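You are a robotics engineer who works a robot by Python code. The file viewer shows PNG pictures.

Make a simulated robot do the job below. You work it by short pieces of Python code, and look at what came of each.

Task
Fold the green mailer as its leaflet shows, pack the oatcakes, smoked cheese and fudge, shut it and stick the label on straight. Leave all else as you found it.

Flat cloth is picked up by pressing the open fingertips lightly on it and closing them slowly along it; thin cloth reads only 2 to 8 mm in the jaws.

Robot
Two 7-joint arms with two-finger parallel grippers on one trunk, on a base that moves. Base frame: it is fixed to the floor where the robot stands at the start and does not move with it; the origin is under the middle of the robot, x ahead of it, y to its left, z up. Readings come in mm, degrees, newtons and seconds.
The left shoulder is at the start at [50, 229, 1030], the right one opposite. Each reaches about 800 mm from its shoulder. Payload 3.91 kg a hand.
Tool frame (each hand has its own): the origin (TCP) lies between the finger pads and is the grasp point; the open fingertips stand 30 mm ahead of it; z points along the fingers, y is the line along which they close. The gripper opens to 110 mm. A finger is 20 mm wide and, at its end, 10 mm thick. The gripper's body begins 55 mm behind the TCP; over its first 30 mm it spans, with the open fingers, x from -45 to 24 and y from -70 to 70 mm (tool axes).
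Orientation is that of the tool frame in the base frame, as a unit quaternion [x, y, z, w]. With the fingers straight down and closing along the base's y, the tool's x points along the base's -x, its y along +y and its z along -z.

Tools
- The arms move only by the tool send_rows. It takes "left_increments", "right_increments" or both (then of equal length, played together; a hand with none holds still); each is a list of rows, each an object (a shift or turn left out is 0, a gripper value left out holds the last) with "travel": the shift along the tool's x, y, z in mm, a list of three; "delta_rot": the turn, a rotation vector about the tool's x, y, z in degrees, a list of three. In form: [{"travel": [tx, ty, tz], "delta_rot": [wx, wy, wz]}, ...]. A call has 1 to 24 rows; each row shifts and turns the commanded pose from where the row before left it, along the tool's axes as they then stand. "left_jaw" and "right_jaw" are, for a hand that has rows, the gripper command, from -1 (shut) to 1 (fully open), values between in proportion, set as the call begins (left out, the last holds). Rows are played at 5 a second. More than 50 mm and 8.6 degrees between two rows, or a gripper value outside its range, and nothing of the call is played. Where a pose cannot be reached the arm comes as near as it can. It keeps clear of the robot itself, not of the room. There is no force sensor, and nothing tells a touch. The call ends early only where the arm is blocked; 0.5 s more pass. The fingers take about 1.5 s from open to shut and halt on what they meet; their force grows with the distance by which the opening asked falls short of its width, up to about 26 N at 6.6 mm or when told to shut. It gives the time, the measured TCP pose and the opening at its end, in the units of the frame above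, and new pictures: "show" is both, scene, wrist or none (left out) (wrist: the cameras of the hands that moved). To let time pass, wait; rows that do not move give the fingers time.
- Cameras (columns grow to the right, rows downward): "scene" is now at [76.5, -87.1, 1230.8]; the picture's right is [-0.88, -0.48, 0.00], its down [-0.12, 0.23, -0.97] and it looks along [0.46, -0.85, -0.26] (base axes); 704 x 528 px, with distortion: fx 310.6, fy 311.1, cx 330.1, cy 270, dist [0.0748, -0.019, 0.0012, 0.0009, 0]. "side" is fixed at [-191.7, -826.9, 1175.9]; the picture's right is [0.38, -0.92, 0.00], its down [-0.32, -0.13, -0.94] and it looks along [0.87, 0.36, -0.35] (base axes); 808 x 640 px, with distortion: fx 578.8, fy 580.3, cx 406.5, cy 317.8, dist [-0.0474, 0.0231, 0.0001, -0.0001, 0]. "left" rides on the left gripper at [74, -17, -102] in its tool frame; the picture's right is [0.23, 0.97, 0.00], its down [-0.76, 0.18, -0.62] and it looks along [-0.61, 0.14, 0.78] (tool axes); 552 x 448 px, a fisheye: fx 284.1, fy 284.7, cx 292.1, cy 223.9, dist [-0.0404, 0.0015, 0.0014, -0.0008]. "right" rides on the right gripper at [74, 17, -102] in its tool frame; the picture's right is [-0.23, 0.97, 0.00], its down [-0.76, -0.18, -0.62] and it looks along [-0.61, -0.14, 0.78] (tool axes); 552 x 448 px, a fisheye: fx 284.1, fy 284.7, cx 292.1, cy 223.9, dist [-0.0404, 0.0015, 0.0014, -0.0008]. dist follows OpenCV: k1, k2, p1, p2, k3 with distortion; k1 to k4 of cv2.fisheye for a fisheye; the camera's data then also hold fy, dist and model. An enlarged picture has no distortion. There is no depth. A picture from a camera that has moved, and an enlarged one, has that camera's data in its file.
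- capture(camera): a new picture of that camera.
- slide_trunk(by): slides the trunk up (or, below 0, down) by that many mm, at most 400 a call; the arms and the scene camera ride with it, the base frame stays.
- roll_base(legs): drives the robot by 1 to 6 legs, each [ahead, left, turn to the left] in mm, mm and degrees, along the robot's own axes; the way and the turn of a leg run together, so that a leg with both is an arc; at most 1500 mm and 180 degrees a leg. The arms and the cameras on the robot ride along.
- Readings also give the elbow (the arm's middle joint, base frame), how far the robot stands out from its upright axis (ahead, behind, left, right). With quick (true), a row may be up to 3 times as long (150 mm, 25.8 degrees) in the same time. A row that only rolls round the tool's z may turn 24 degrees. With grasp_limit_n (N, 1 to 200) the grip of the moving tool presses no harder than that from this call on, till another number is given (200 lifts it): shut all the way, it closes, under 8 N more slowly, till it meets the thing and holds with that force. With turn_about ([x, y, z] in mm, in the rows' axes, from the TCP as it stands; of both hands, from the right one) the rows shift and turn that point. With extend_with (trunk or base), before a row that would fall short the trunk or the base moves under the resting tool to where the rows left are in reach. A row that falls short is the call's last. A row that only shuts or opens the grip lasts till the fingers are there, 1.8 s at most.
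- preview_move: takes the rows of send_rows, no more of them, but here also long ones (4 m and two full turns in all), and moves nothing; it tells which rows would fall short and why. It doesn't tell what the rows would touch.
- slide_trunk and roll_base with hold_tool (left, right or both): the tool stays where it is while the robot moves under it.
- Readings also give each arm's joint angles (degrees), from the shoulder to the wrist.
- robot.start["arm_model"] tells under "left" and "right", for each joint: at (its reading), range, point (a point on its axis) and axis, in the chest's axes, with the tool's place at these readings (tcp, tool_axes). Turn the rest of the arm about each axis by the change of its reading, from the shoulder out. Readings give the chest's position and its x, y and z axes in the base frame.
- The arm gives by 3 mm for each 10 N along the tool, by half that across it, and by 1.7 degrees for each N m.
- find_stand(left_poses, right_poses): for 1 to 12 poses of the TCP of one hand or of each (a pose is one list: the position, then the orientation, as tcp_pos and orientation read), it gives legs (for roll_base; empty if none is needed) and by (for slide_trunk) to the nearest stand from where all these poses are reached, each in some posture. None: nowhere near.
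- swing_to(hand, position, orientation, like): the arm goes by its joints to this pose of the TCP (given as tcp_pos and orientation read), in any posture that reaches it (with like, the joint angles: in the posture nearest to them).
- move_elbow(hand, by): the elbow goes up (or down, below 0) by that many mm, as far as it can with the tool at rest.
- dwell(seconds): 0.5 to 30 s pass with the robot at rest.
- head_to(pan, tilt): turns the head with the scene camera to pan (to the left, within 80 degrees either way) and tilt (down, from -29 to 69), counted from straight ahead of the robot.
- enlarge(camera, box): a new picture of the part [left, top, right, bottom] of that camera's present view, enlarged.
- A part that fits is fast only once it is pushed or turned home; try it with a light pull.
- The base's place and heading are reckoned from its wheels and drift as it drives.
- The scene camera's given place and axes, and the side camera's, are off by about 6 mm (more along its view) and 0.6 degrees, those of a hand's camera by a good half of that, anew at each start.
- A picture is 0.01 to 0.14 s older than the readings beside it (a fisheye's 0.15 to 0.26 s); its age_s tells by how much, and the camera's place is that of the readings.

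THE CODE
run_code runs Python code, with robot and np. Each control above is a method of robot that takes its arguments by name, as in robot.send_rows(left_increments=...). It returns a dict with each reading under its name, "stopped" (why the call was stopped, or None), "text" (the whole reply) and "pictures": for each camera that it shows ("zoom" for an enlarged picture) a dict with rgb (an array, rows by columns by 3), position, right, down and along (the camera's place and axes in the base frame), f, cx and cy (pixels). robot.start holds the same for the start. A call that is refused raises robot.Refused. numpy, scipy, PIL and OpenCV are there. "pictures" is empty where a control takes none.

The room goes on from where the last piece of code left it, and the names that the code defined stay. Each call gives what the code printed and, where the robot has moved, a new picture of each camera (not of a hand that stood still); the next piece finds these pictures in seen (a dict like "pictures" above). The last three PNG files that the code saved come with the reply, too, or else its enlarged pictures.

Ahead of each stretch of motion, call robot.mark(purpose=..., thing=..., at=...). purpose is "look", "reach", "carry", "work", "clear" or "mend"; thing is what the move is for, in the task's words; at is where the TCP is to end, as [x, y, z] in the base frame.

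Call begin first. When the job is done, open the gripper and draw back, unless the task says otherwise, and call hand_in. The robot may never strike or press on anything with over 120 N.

Request:
begin()

```text
The code runs in /workdir/runs/start0.
time: 0.0
left_tcp_pos: [479.2, -18.1, 950.4]
left_orientation: [0.0, 1.0, 0.0, 0.0]
left_gripper_width: 109.9
left_joint angles: [93.8, 6.3, -74.4, 75.0, -90.4, 106.4, -110.8]
left_elbow: [357.7, 244.7, 1056.3]
right_tcp_pos: [365.8, -445.2, 1023.4]
right_orientation: [0.0, 1.0, -0.001, 0.0]
right_gripper_width: 110.0
right_joint angles: [-2.4, 115.2, 15.6, 99.5, 117.2, -97.5, 15.3]
right_elbow: [73.5, -507.5, 1165.2]
trunk travel left (down, up): [-250.0, 253.0]
robot x, y, heading: [-1.5, -0.4, -0.2]
stands out: [525.0, 295.0, 310.0, 574.0]
chest position: [-0.8, 0.4, 1030.3]
chest axes: [[1.0, 0.0, 0.0], [0.0, 1.0, 0.0], [0.0, 0.0, 1.0]]
head pan, tilt: [-61.5, 14.9]
at 0 s; pictures: scene, right, left, side
```

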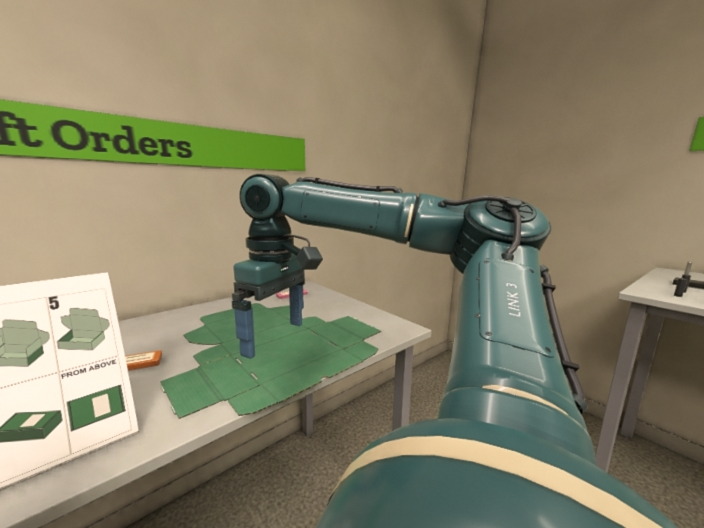

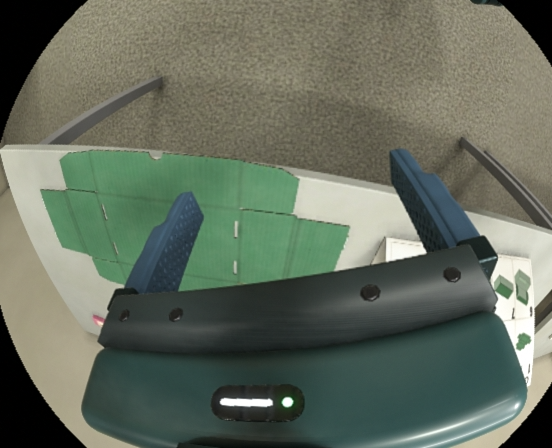

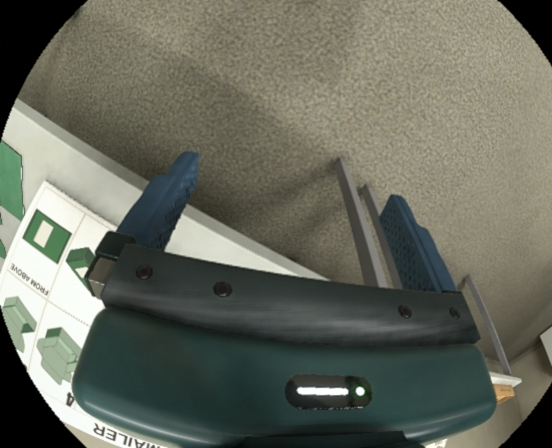

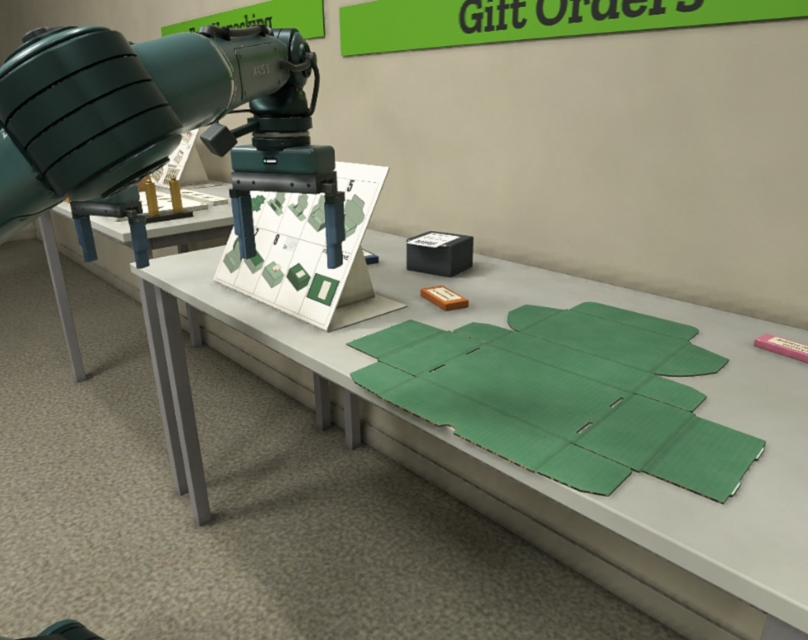

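```python
import json
print({k:(v if k not in('pictures','arm_model') else '...') for k,v in robot.start.items()})
print(robot.start['arm_model'])
r=robot.enlarge(camera='side', box=[200,150,400,340])
r=robot.enlarge(camera='scene', box=[0,260,160,490])
r=robot.enlarge(camera='side', box=[340,200,520,330])
print(r['text'])
```

```text
{'stopped': None, 'text': 'time: 0.0\nleft_tcp_pos: [479.2, -18.1, 950.4]\nleft_orientation: [0.0, 1.0, 0.0, 0.0]\nleft_gripper_width: 109.9\nleft_joint angles: [93.8, 6.3, -74.4, 75.0, -90.4, 106.4, -110.8]\nleft_elbow: [357.7, 244.7, 1056.3]\nright_tcp_pos: [365.8, -445.2, 1023.4]\nright_orientation: [0.0, 1.0, -0.001, 0.0]\nright_gripper_width: 110.0\nright_joint angles: [-2.4, 115.2, 15.6, 99.5, 117.2, -97.5, 15.3]\nright_elbow: [73.5, -507.5, 1165.2]\ntrunk travel left (down, up): [-250.0, 253.0]\nrobot x, y, heading: [-1.5, -0.4, -0.2]\nstands out: [525.0, 295.0, 310.0, 574.0]\nchest position: [-0.8, 0.4, 1030.3]\nchest axes: [[1.0, 0.0, 0.0], [0.0, 1.0, 0.0], [0.0, 0.0, 1.0]]\nhead pan, tilt: [-61.5, 14.9]', 'time': 0.0, 'left_tcp_pos': [479.2, -18.1, 950.4], 'left_orientation': [0.0, 1.0, 0.0, 0.0], 'left_gripper_width': 109.9, 'left_joint angles': [93.8, 6.3, -74.4, 75.0, -90.4, 106.4, -110.8], 'left_elbow': [357.7, 244.7, 1056.3], 'right_tcp_pos': [365.8, -445.2, 1023.4], 'right_orientation': [0.0, 1.0, -0.001, 0.0], 'right_gripper_width': 110.0, 'right_joint angles': [-2.4, 115.2, 15.6, 99.5, 117.2, -97.5, 15.3], 'right_elbow': [73.5, -507.5, 1165.2], 'trunk travel left (down, up)': [-250.0, 253.0], 'robot x, y, heading': [-1.5, -0.4, -0.2], 'stands out': [525.0, 295.0, 310.0, 574.0], 'chest position': [-0.8, 0.4, 1030.3], 'chest axes': [[1.0, 0.0, 0.0], [0.0, 1.0, 0.0], [0.0, 0.0, 1.0]], 'head pan, tilt': [-61.5, 14.9], 'pictures':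 '...', 'arm_model': '...'}
{'left': {'at': [93.8, 6.29, -74.44, 75.01, -90.44, 106.4, -110.83], 'range': [[-66.0, 170.0], [-23.0, 147.0], [-147.0, 147.0], [2.0, 144.0], [-164.0, 164.0], [-115.0, 115.0], [-172.0, 172.0]], 'point': [[50.0, 164.6, 0.0], [50.0, 229.0, 0.0], [142.2, 239.2, 6.1], [359.2, 243.8, 25.9], [410.7, 164.8, 52.9], [480.2, -18.1, 110.5], [480.2, -18.1, 55.5]], 'axis': [[0.0, -1.0, 0.0], [-0.0663, 0.0, 0.9978], [-0.9918, -0.1096, -0.0659], [0.0932, -0.2666, -0.9593], [-0.3411, 0.8966, -0.2824], [0.9346, 0.3556, 0.0], [0.0, 0.0, 1.0]], 'slides': [False, False, False, False, False, False, False], 'tcp': [480.2, -18.1, -79.5], 'tool_axes': [[-1.0, 0.0, 0.0], [0.0, 1.0, 0.0], [0.0, 0.0, -1.0]]}, 'right': {'at': [-2.38, 115.2, 15.62, 99.46, 117.18, -97.51, 15.32], 'range': [[-66.0, 170.0], [-23.0, 147.0], [-147.0, 147.0], [2.0, 144.0], [-164.0, 164.0], [-115.0, 115.0], [-172.0, 172.0]], 'point': [[50.0, -164.6, 0.0], [50.0, -229.0, 0.0], [51.6, -313.2, 39.6], [74.9, -507.2, 135.9], [170.3, -499.5, 157.6], [365.3, -446.1, 184.2], [365.3, -446.1, 129.2]], 'axis': [[0.0, -1.0, 0.0], [-0.9991, 0.0, 0.0415], [0.0177, -0.9048, 0.4254], [-0.2329, 0.41, 0.8818], [0.9562, 0.2619, 0.1308], [0.2641, -0.9645, 0.0002], [0.0001, -0.0002, -1.0]], 'slides': [False, False, False, False, False, False, False], 'tcp': [365.3, -446.2, -5.8], 'tool_axes': [[-1.0, 0.0001, -0.0001], [0.0001, 1.0, -0.0002], [0.0001, -0.0002, -1.0]]}}
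4.47 times; it has an f, cx and cy of its own
at 0 s; pictures: 002_zoom.png, 003_zoom.png, 004_zoom.png
```

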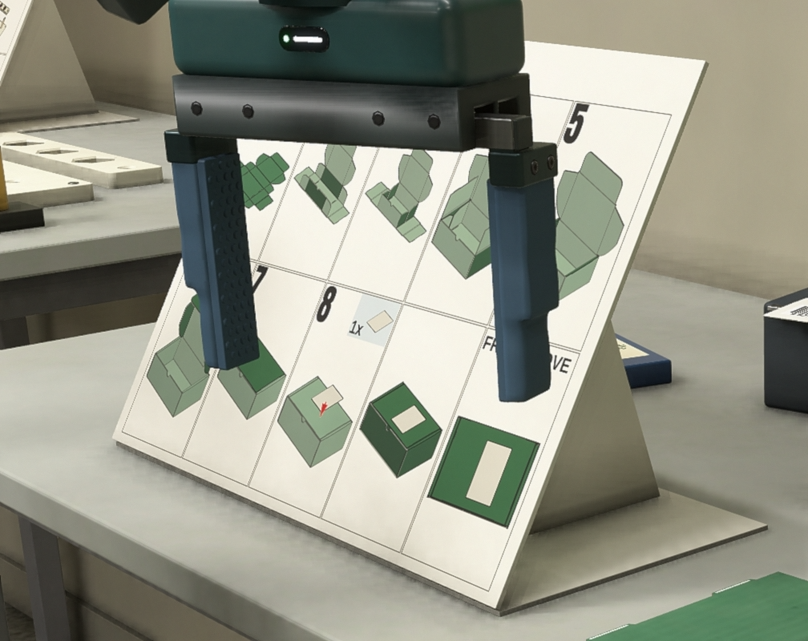

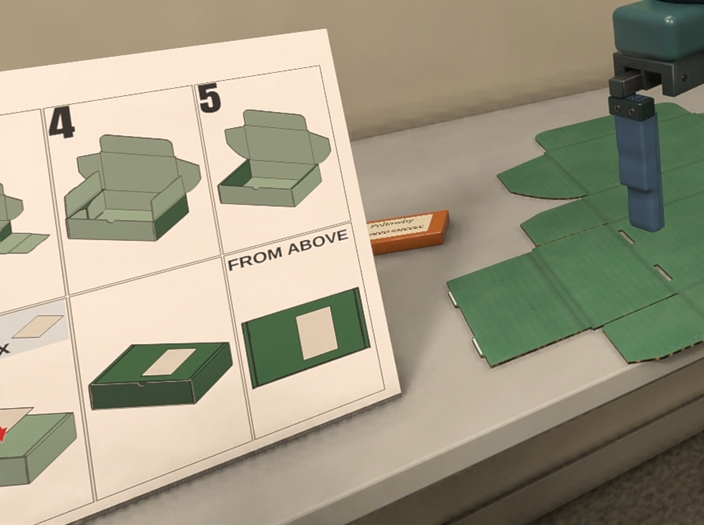

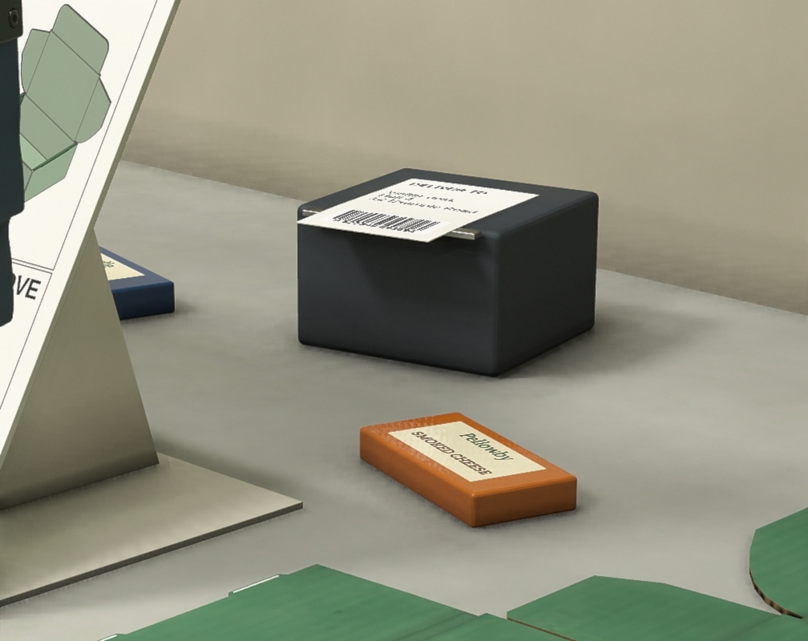

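```python
robot.mark(purpose='look', thing='leaflet', at=[366,-445,1023])
r=robot.head_to(pan=-25, tilt=30)
print(r['text'])
p=r['pictures']['scene']; print({k:v for k,v in p.items() if k!='rgb'})
print({k:v for k,v in seen['side'].items() if k!='rgb'} if 'side' in seen else seen.keys())
```

```text
time: 1.4
left_tcp_pos: [479.2, -18.1, 950.4]
left_orientation: [0.0, 1.0, 0.0, 0.0]
left_gripper_width: 109.9
left_joint angles: [93.8, 6.3, -74.4, 75.0, -90.4, 106.4, -110.8]
left_elbow: [357.7, 244.7, 1056.3]
right_tcp_pos: [365.8, -445.2, 1023.5]
right_orientation: [0.0, 1.0, -0.001, 0.0]
right_gripper_width: 110.0
right_joint angles: [-2.4, 115.2, 15.6, 99.5, 117.2, -97.5, 15.3]
right_elbow: [73.5, -507.5, 1165.2]
trunk travel left (down, up): [-250.0, 253.0]
robot x, y, heading: [-1.5, -0.4, -0.2]
stands out: [525.0, 295.0, 310.0, 574.0]
chest position: [-0.8, 0.4, 1030.3]
chest axes: [[1.0, 0.0, 0.0], [0.0, 1.0, 0.0], [0.0, 0.0, 1.0]]
head pan, tilt: [-25.0, 29.9]
{'position': array([ 115.9,  -40.4, 1205.2]), 'right': array([-0.4221, -0.9065,  0.    ]), 'down': array([-0.4522,  0.2105, -0.8667]), 'along': array([ 0.7857, -0.3658, -0.4988]), 'f': 310.6, 'cx': 330.1, 'cy': 270.0, 'fy': 311.1, 'dist': array([ 0.0748, -0.019 ,  0.0012,  0.0009,  0.    ]), 'model': 'radial', 'age_s': 0.031}
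{'position': array([-191.7, -826.9, 1175.9]), 'right': array([ 0.3812, -0.9245,  0.    ]), 'down': array([-0.3235, -0.1334, -0.9368]), 'along': array([ 0.866 ,  0.3571, -0.35  ]), 'f': 578.8, 'cx': 406.5, 'cy': 317.8, 'fy': 580.3, 'dist': array([-0.0474,  0.0231,  0.0001, -0.0001,  0.    ]), 'model': 'radial', 'age_s': 0.079}
at 1 s; pictures: scene, side
```

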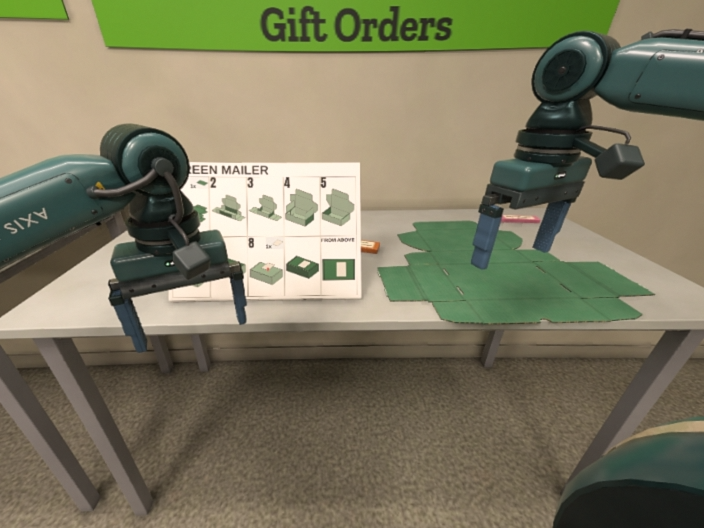

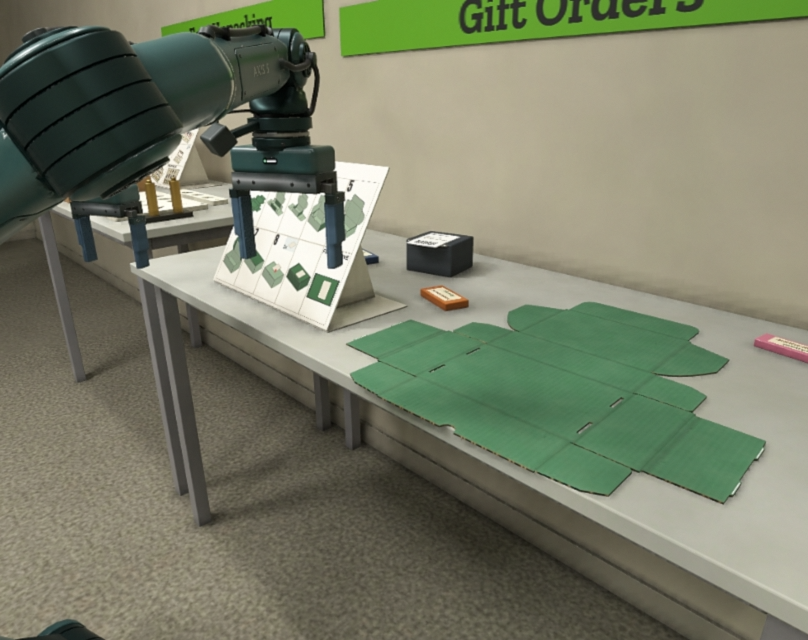

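```python
r=robot.enlarge(camera='scene', box=[180,155,290,238])
r=robot.enlarge(camera='scene', box=[260,160,370,243])
r=robot.enlarge(camera='scene', box=[240,220,370,305])
```

```text
at 1 s; pictures: 007_zoom.png, 008_zoom.png, 009_zoom.png
```

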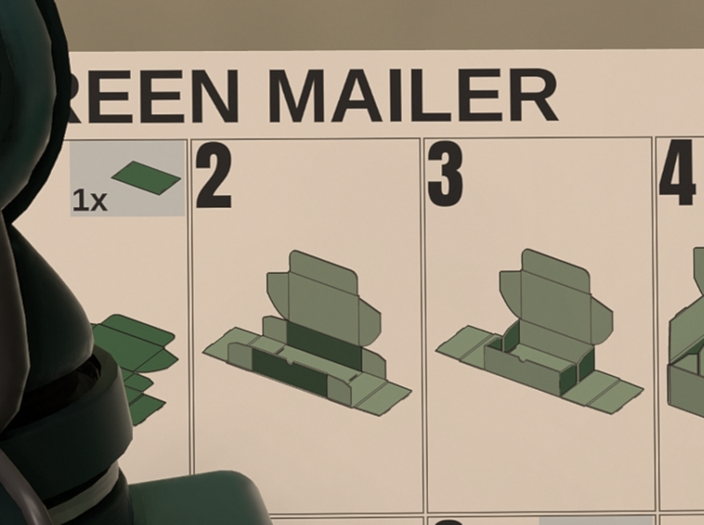

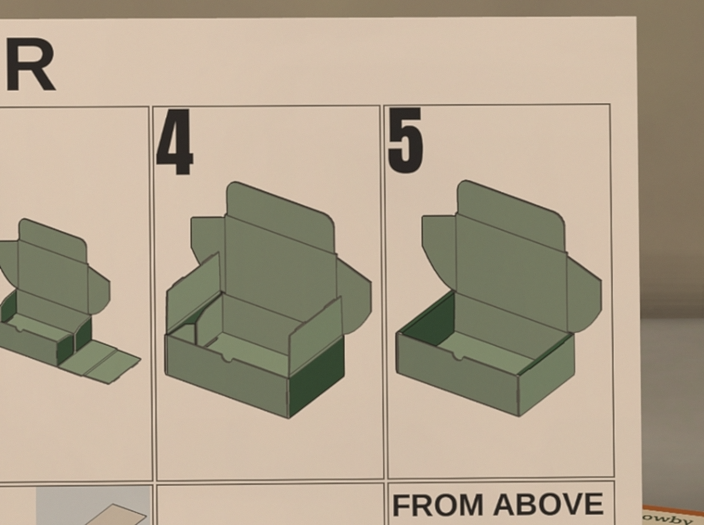

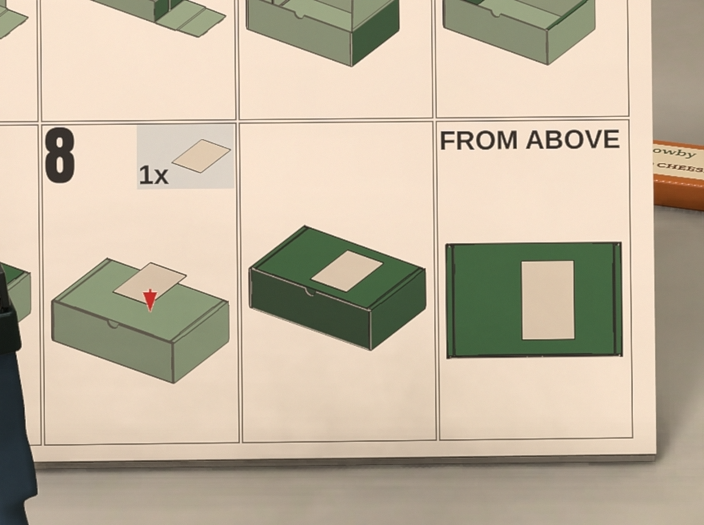

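```python
r=robot.enlarge(camera='side', box=[210,215,300,300])
r=robot.enlarge(camera='scene', box=[160,230,270,310])
r=robot.enlarge(camera='left', box=[0,170,150,420])
```

```text
at 1 s; pictures: 010_zoom.png, 011_zoom.png, 012_zoom.png
```

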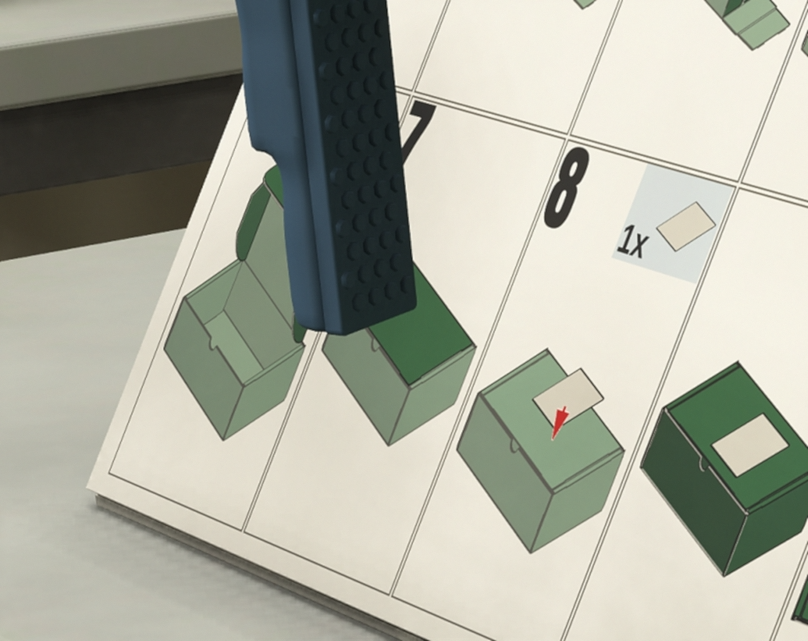

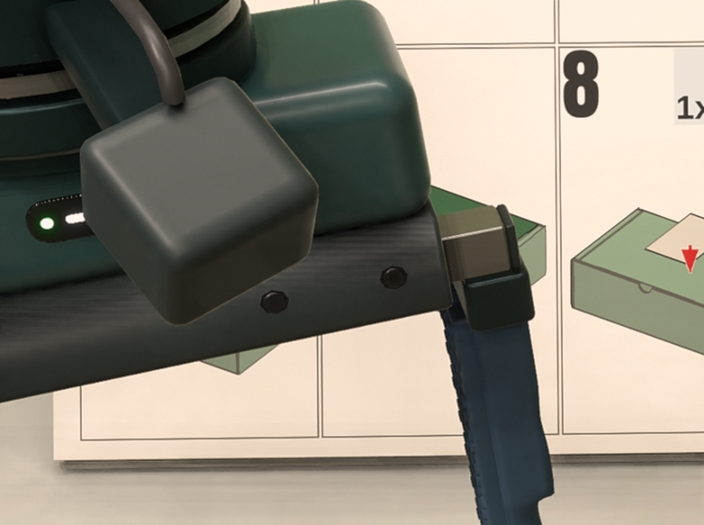

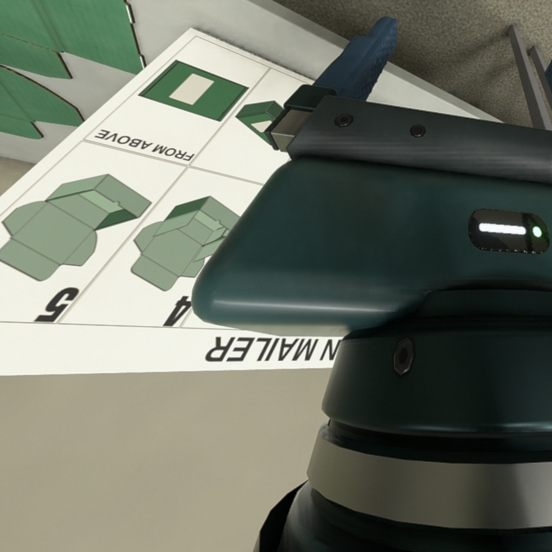

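```python
r=robot.enlarge(camera='side', box=[335,270,808,520])
r=robot.enlarge(camera='scene', box=[360,170,680,360])
r=robot.enlarge(camera='side', box=[700,300,808,386])
```

```text
at 1 s; pictures: 013_zoom.png, 014_zoom.png, 015_zoom.png
```

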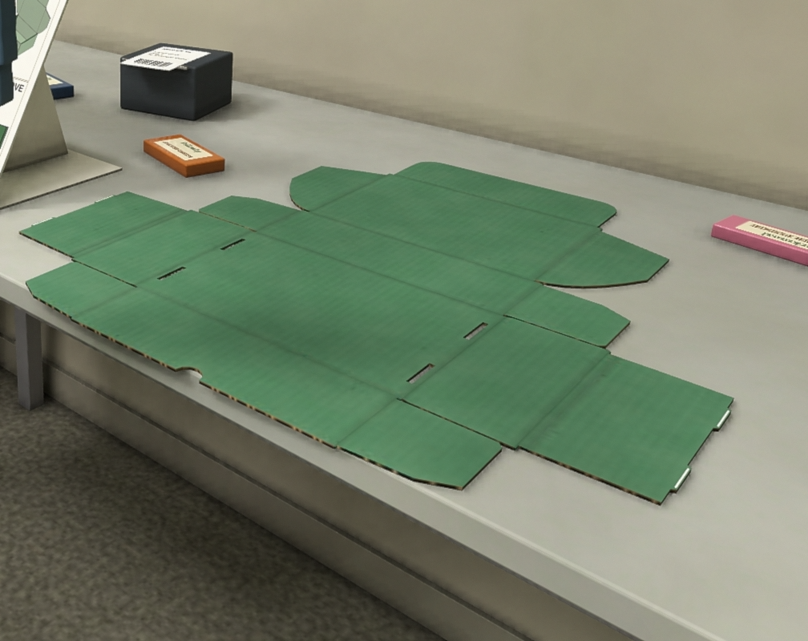

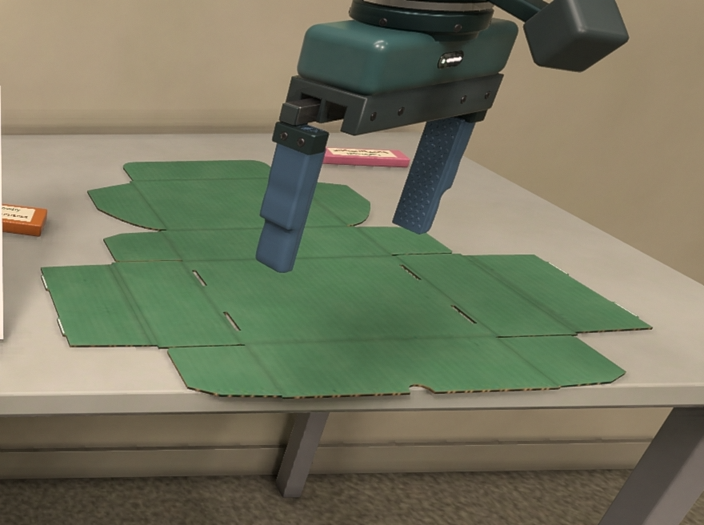

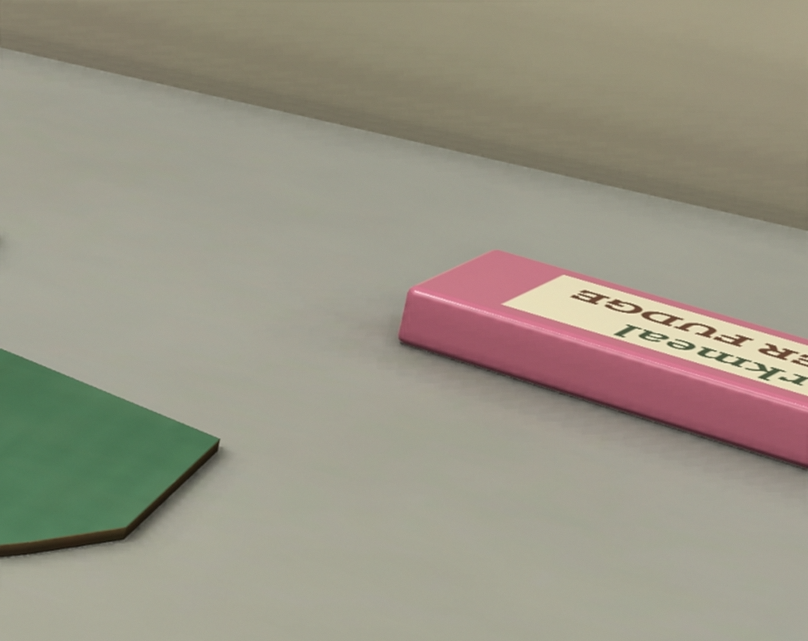

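```python
import cv2, numpy as np
from PIL import Image, ImageDraw
from scipy.spatial.transform import Rotation as Rot
np.set_printoptions(precision=2, suppress=True)
def cam(p): return {k:v for k,v in p.items()}
def ray(p,u,v):
    fx=p['f']; fy=p.get('fy',fx)
    K=np.array([[fx,0,p['cx']],[0,fy,p['cy']],[0,0,1.]])
    pt=np.array([[[u,v]]],float)
    m=p.get('model',None); d=p.get('dist',None)
    if d is None or len(d)==0: x,y=(u-p['cx'])/fx,(v-p['cy'])/fy
    elif m and 'fish' in m: x,y=cv2.fisheye.undistortPoints(pt,K,np.array(d,float))[0,0]
    else: x,y=cv2.undistortPointsIter(pt,K,np.array(d,float),None,None,(3,100,1e-9))[0,0]
    d=x*np.array(p['right'])+y*np.array(p['down'])+np.array(p['along'])
    return np.array(p['position'],float), d/np.linalg.norm(d)
def onz(p,u,v,z):
    o,d=ray(p,u,v); return o+d*(z-o[2])/d[2]
def proj(p,X):
    X=np.atleast_2d(np.array(X,float))-p['position']
    c=np.stack([X@p['right'],X@p['down'],X@p['along']],1)
    fx=p['f']; fy=p.get('fy',fx)
    K=np.array([[fx,0,p['cx']],[0,fy,p['cy']],[0,0,1.]])
    m=p.get('model',None); d=p.get('dist',None)
    if d is None or len(d)==0: return np.stack([fx*c[:,0]/c[:,2]+p['cx'],fy*c[:,1]/c[:,2]+p['cy']],1)
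    if m and 'fish' in m:
        r=np.hypot(c[:,0],c[:,1]); th=np.arctan2(r,c[:,2]); thd=th*(1+d[0]*th**2+d[1]*th**4+d[2]*th**6+d[3]*th**8)
        s=thd/np.maximum(r,1e-9)
        return np.stack([fx*c[:,0]*s+p['cx'],fy*c[:,1]*s+p['cy']],1)
    return cv2.projectPoints(c,np.zeros(3),np.zeros(3),K,np.array(d,float))[0][:,0]
def tri(*obs):
    A=np.zeros((3,3));b=np.zeros(3);R=[]
    for p,u,v in obs:
        o,d=ray(p,u,v);M=np.eye(3)-np.outer(d,d);A+=M;b+=M@o;R.append((o,M))
    X=np.linalg.solve(A,b); return X,[round(float(np.linalg.norm(M@(X-o))),1) for o,M in R]
def zoom(c,box): return robot.enlarge(camera=c,box=[int(b) for b in box])['pictures']['zoom']
def cap(c): return robot.capture(camera=c)['pictures'][c]
zs=zoom('side',[335,270,808,520]); zc=zoom('scene',[360,170,680,360]); zr=zoom('right',[20,100,380,320])
for z in (zs,zc,zr): print({k:v for k,v in z.items() if k!='rgb'}, z['rgb'].shape)
```

```text
{'position': array([-191.7, -826.9, 1175.9]), 'right': array([ 0.38, -0.92,  0.  ]), 'down': array([-0.32, -0.13, -0.94]), 'along': array([ 0.87,  0.36, -0.35]), 'f': 970.4, 'cx': 120.5, 'cy': 188.7, 'age_s': 0.037} (641, 808, 3)
{'position': array([ 115.9,  -40.4, 1205.2]), 'right': array([-0.42, -0.91,  0.  ]), 'down': array([-0.45,  0.21, -0.87]), 'along': array([ 0.79, -0.37, -0.5 ]), 'f': 730.1, 'cx': -69.8, 'cy': 274.1, 'age_s': 0.031} (525, 704, 3)
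{'position': array([ 289.4, -428.3, 1126.7]), 'right': array([0.23, 0.97, 0.  ]), 'down': array([ 0.76, -0.18,  0.62]), 'along': array([ 0.61, -0.14, -0.78]), 'f': 256.8, 'cx': 462.5, 'cy': 304.6, 'age_s': 0.18} (552, 552, 3)
at 1 s; pictures: 016_zoom.png, 017_zoom.png, 018_zoom.png
```

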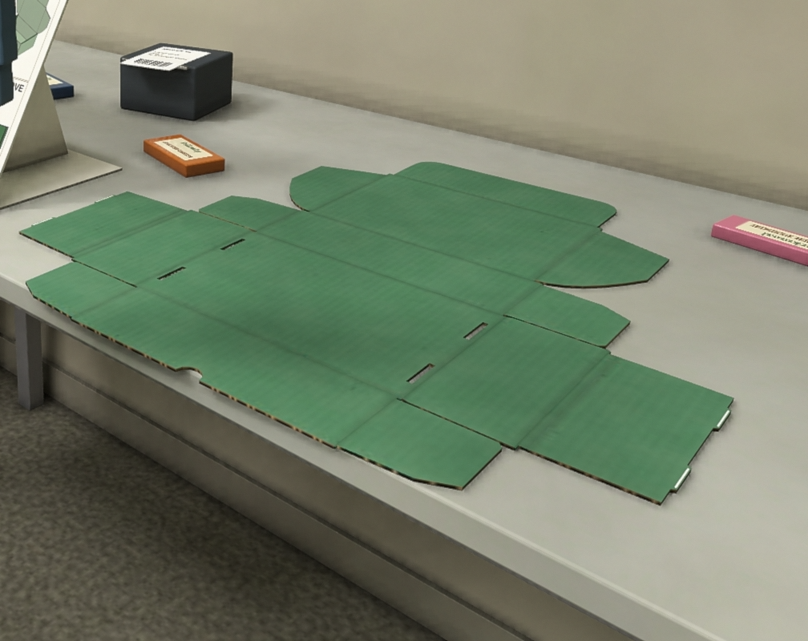

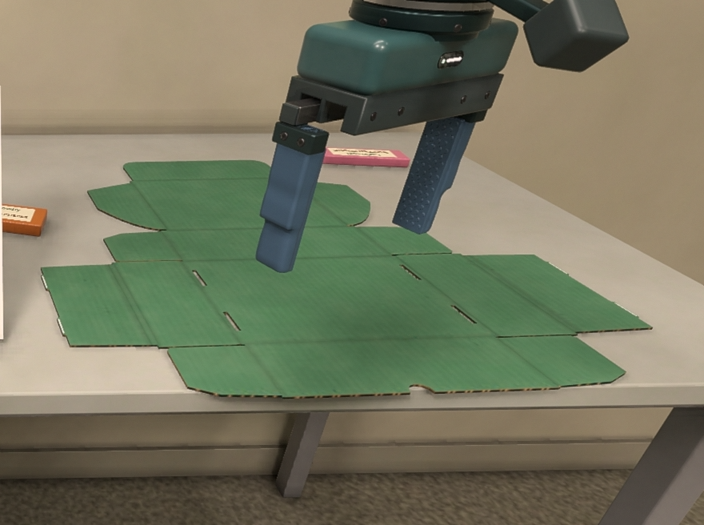

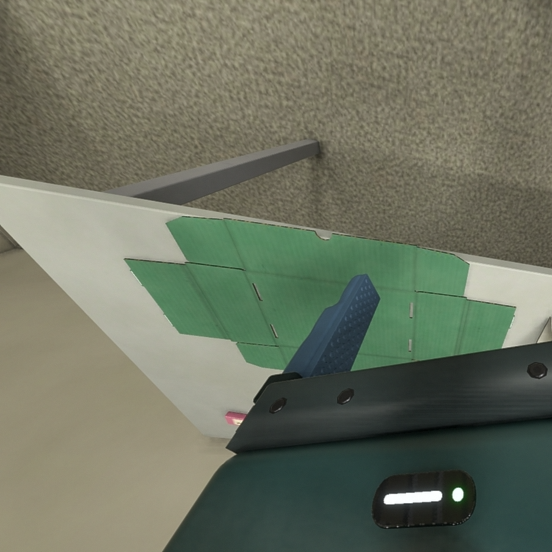

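```python
pts={'Rinner_front':((661,501),(651,327),(124,259)),
'Rinner_back':((733,399),(535,255),(179,333)),
'Linner_front':((20,232),(70,346),(516,307)),
'Linner_back':((128,192),(41,267),None),
'slotRF':((421,373),(463,314),(257,291)),
'slotRB':((476,330),(411,271),(274,331)),
'slotLF':((173,273),(232,321),(412,310)),
'slotLB':((232,244),(199,277),(410,345)),
'cornerRF':((399,399),(498,337),(246,270)),
'cornerLF':((136,287),(245,345),(416,292)),
}
for k,(a,b,c) in pts.items():
    o=[(zs,*a),(zc,*b)]+([(zr,*c)] if c else [])
    print(k,tri(*o), tri(*o[:2]))
```

```text
Rinner_front (array([ 355.88, -937.79,  803.43]), [5.8, 3.2, 5.1]) (array([ 360.32, -940.2 ,  802.71]), [3.5, 3.5])
Rinner_back (array([ 494.17, -994.49,  803.43]), [6.1, 3.4, 5.1]) (array([ 498.81, -996.61,  803.24]), [3.8, 3.8])
Linner_front (array([ 573.54, -402.69,  800.91]), [5.5, 2.7, 4.9]) (array([ 577.09, -402.07,  801.46]), [3.3, 3.3])
Linner_back (array([ 718.04, -459.27,  802.28]), [3.2, 3.2]) (array([ 718.04, -459.27,  802.28]), [3.2, 3.2])
slotRF (array([ 447.93, -792.9 ,  803.72]), [5.9, 3.9, 5.9]) (array([ 453.33, -794.25,  803.09]), [3.3, 3.3])
slotRB (array([ 528.42, -825.7 ,  804.27]), [5.9, 3.1, 5.5]) (array([ 532.99, -826.94,  804.43]), [3.4, 3.4])
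slotLF (array([ 539.28, -572.2 ,  802.56]), [5.8, 2.6, 5.0]) (array([ 543.13, -572.55,  802.87]), [3.5, 3.5])
slotLB (array([ 618.74, -603.83,  803.23]), [5.5, 3.3, 5.7]) (array([ 623.17, -603.43,  803.73]), [3.2, 3.2])
cornerRF (array([ 409.86, -782.78,  803.02]), [5.1, 2.1, 4.1]) (array([ 412.85, -784.05,  803.04]), [3.1, 3.1])
cornerLF (array([ 503.56, -552.27,  802.85]), [4.2, 2.4, 3.1]) (array([ 506.06, -552.22,  802.85]), [2.9, 2.9])
at 1 s; pictures: none, as the robot has not moved
```

```python
def topview(p,O,ang,ur,vr,z,s=2,grid=50,name=None):
    # u to the right, v away (depth direction heading ang)
    a=np.radians(ang); ev=np.array([np.cos(a),np.sin(a),0]); eu=np.array([np.sin(a),-np.cos(a),0])
    us=np.arange(ur[0],ur[1],1/s); vs=np.arange(vr[1],vr[0],-1/s)
    U,V=np.meshgrid(us,vs)
    X=np.array([O[0],O[1],z])+U[...,None]*eu+V[...,None]*ev
    px=proj(p,X.reshape(-1,3)).reshape(*U.shape,2).astype(np.float32)
    im=cv2.remap(np.ascontiguousarray(p['rgb']),px[...,0],px[...,1],cv2.INTER_CUBIC)
    im=Image.fromarray(im); d=ImageDraw.Draw(im)
    if grid:
        for u in range(int(np.ceil(ur[0]/grid))*grid,int(ur[1]),grid):
            for v in range(int(np.ceil(vr[0]/grid))*grid,int(vr[1]),grid):
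                x=(u-ur[0])*s;y=(vr[1]-v)*s; d.line([x-3,y,x+3,y],fill=(255,0,0)); d.line([x,y-3,x,y+3],fill=(255,0,0))
            d.text(((u-ur[0])*s+2,2),str(u),fill=(255,255,0))
        for v in range(int(np.ceil(vr[0]/grid))*grid,int(vr[1]),grid): d.text((2,(vr[1]-v)*s),str(v),fill=(255,255,0))
    if name: im.save(name)
    return im
O=np.array([(506+413)/2,(-552.2-784)/2])
topview(zs,O,-21.9,(-330,330),(-120,480),803,name='a.png'); topview(zc,O,-21.9,(-330,330),(-120,480),803,name='b.png')
```

```text
at 1 s; pictures: a.png, b.png
```

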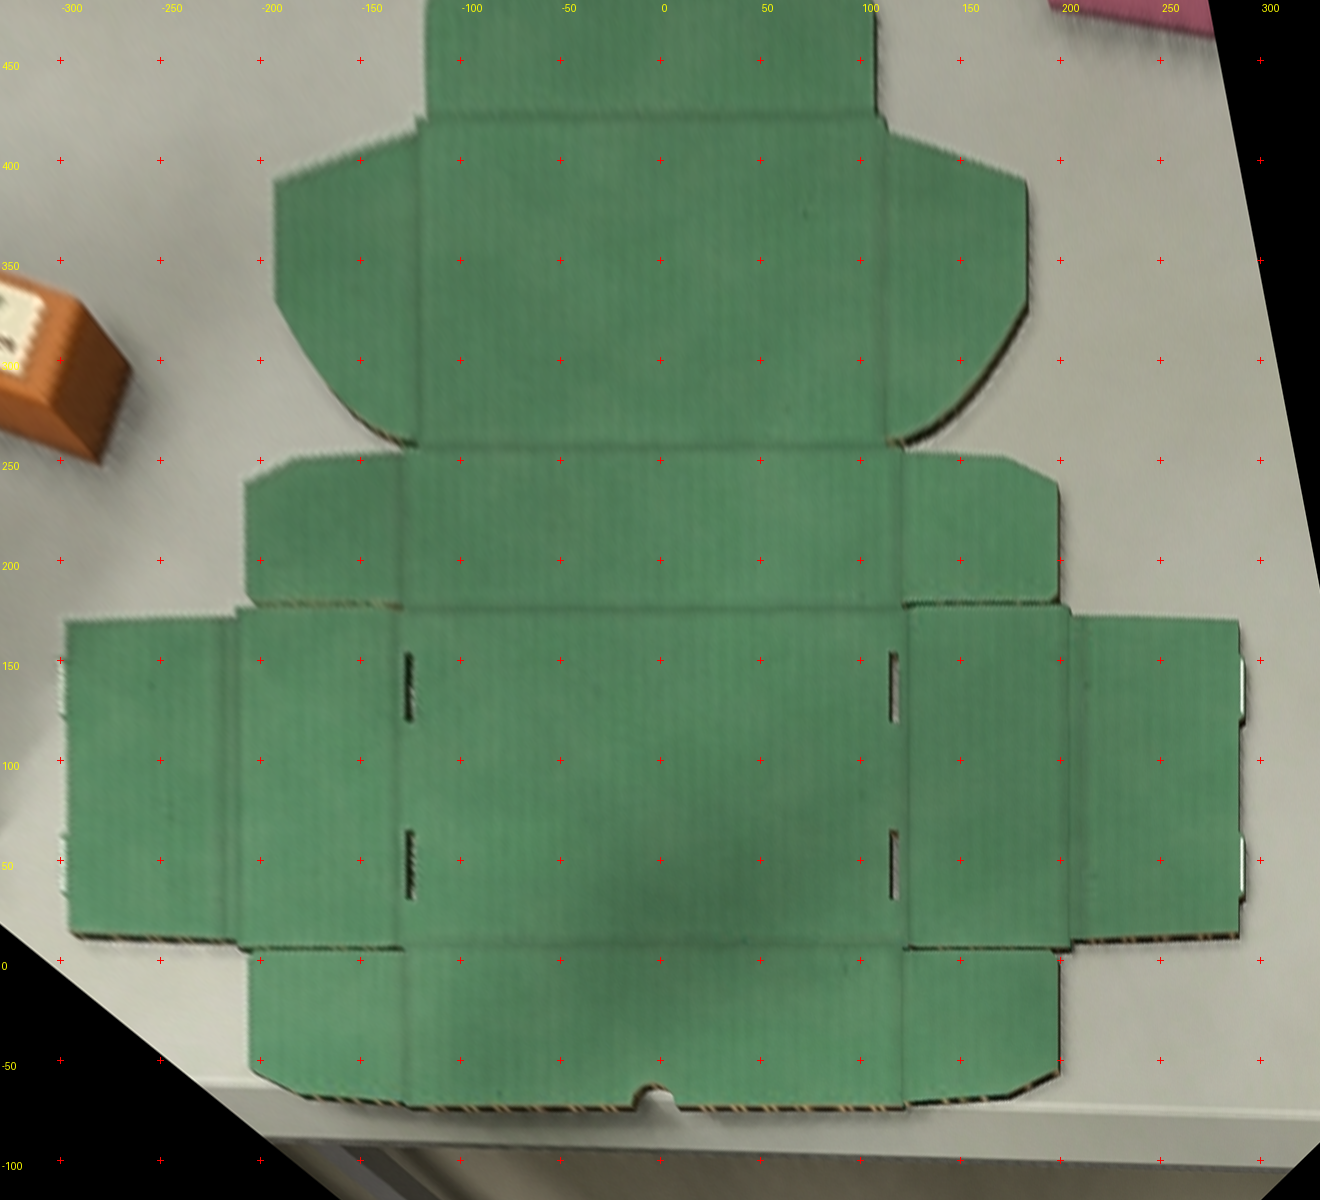

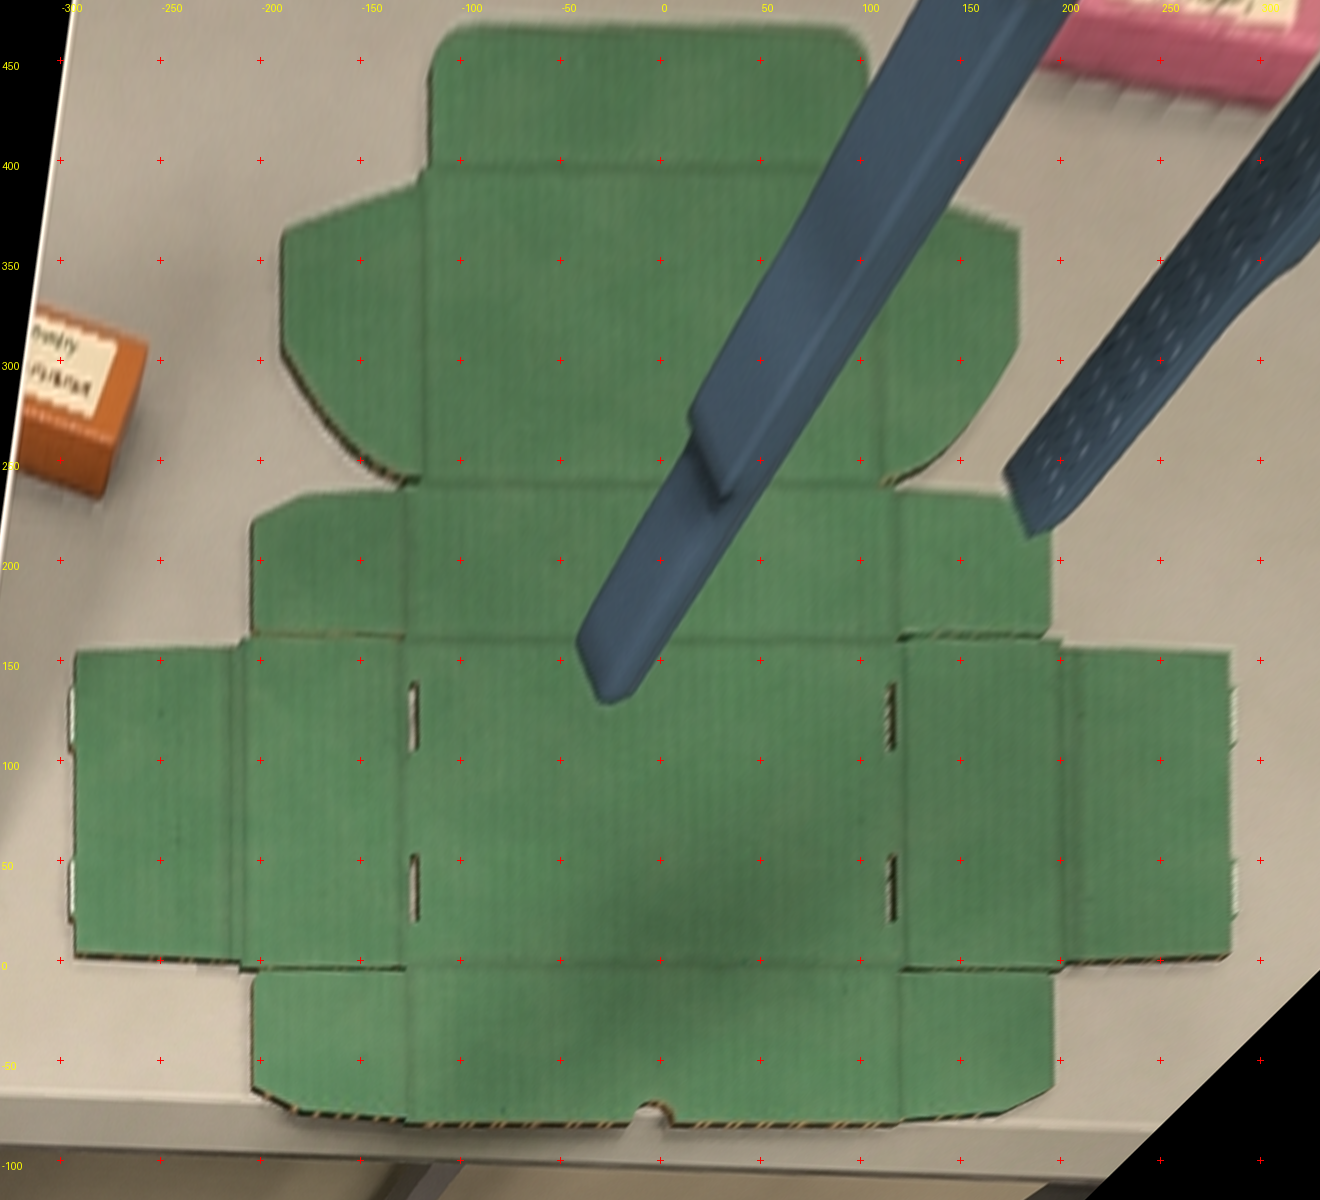

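```python
AM=robot.start['arm_model']
def fk(side,q,full=False):
    m=AM[side]; R=np.eye(3); t=np.zeros(3); pts=[];axs=[]
    for i in range(7):
        a=np.array(m['axis'][i]);a=a/np.linalg.norm(a); p=np.array(m['point'][i])
        pts.append(R@p+t); axs.append(R@a)
        Ri=Rot.from_rotvec(a*np.radians(q[i]-m['at'][i])).as_matrix()
        t=R@(p-Ri@p)+t; R=R@Ri
    P=R@np.array(m['tcp'])+t; T=R@np.array(m['tool_axes']).T
    return (P,T,np.array(pts),np.array(axs)) if full else (P,T)
for s in ('left','right'):
    P,T,pts,axs=fk(s,AM[s]['at'],True)
    print(s,np.linalg.norm(pts[3]-pts[1]),np.linalg.norm(pts[5]-pts[3]),np.linalg.norm(P-pts[5]))
    for e in (2,20,144):
        q=list(AM[s]['at']);q[3]=e;_,_,pp,_=fk(s,q,True);print(e,np.linalg.norm(pp[5]-pp[1]))
sc=cap('scene'); sd=cap('side')
topview(sc,O,-21.9,(-1250,550),(-200,750),800,s=0.7,grid=100,name='a.png'); topview(sd,O,-21.9,(-1250,550),(-200,750),800,s=0.7,grid=100,name='b.png')
# hand wireframe check
def boxpts(lo,hi):
    return np.array([[x,y,z] for x in (lo[0],hi[0]) for y in (lo[1],hi[1]) for z in (lo[2],hi[2])],float)
EDG=[(i,j) for i in range(8) for j in range(i+1,8) if bin(i^j).count('1')==1]
def handboxes(side,w):
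    h=w/2; cy=17 if side=='right' else -17
    B=[((-10,h,0),(10,h+10,30)),((-10,-h-10,0),(10,-h,30)),((-11,h,-55),(11,h+15,0)),((-11,-h-15,-55),(11,-h,0)),
       ((-45,-70,-85),(24,70,-55)),((-45,-65,-115),(28,65,-85)),((-42,-42,-190),(42,42,-115)),((55,cy-22,-135),(100,cy+22,-90))]
    return B
def drawhand(p,side,P,T,w,im=None):
    im=im or Image.fromarray(p['rgb']); d=ImageDraw.Draw(im)
    for lo,hi in handboxes(side,w):
        px=proj(p,boxpts(lo,hi)@T.T+P)
        for i,j in EDG: d.line([*px[i],*px[j]],fill=(255,255,0))
    return im
z=zoom('side',[180,20,380,280])
st=robot.start
drawhand(z,'right',np.array(st['right_tcp_pos']),Rot.from_quat(st['right_orientation']).as_matrix(),110).save('c.png')
```

```text
left 310.63562255478683 300.6489148491975 190.0
2 610.580142659233
20 607.6536275529248
144 226.71773603567726
right 310.61883394282455 300.66303397657646 190.00002631578766
2 610.5794954743668
20 607.6463974555629
144 226.67657769024612
at 1 s; pictures: a.png, b.png, c.png
```

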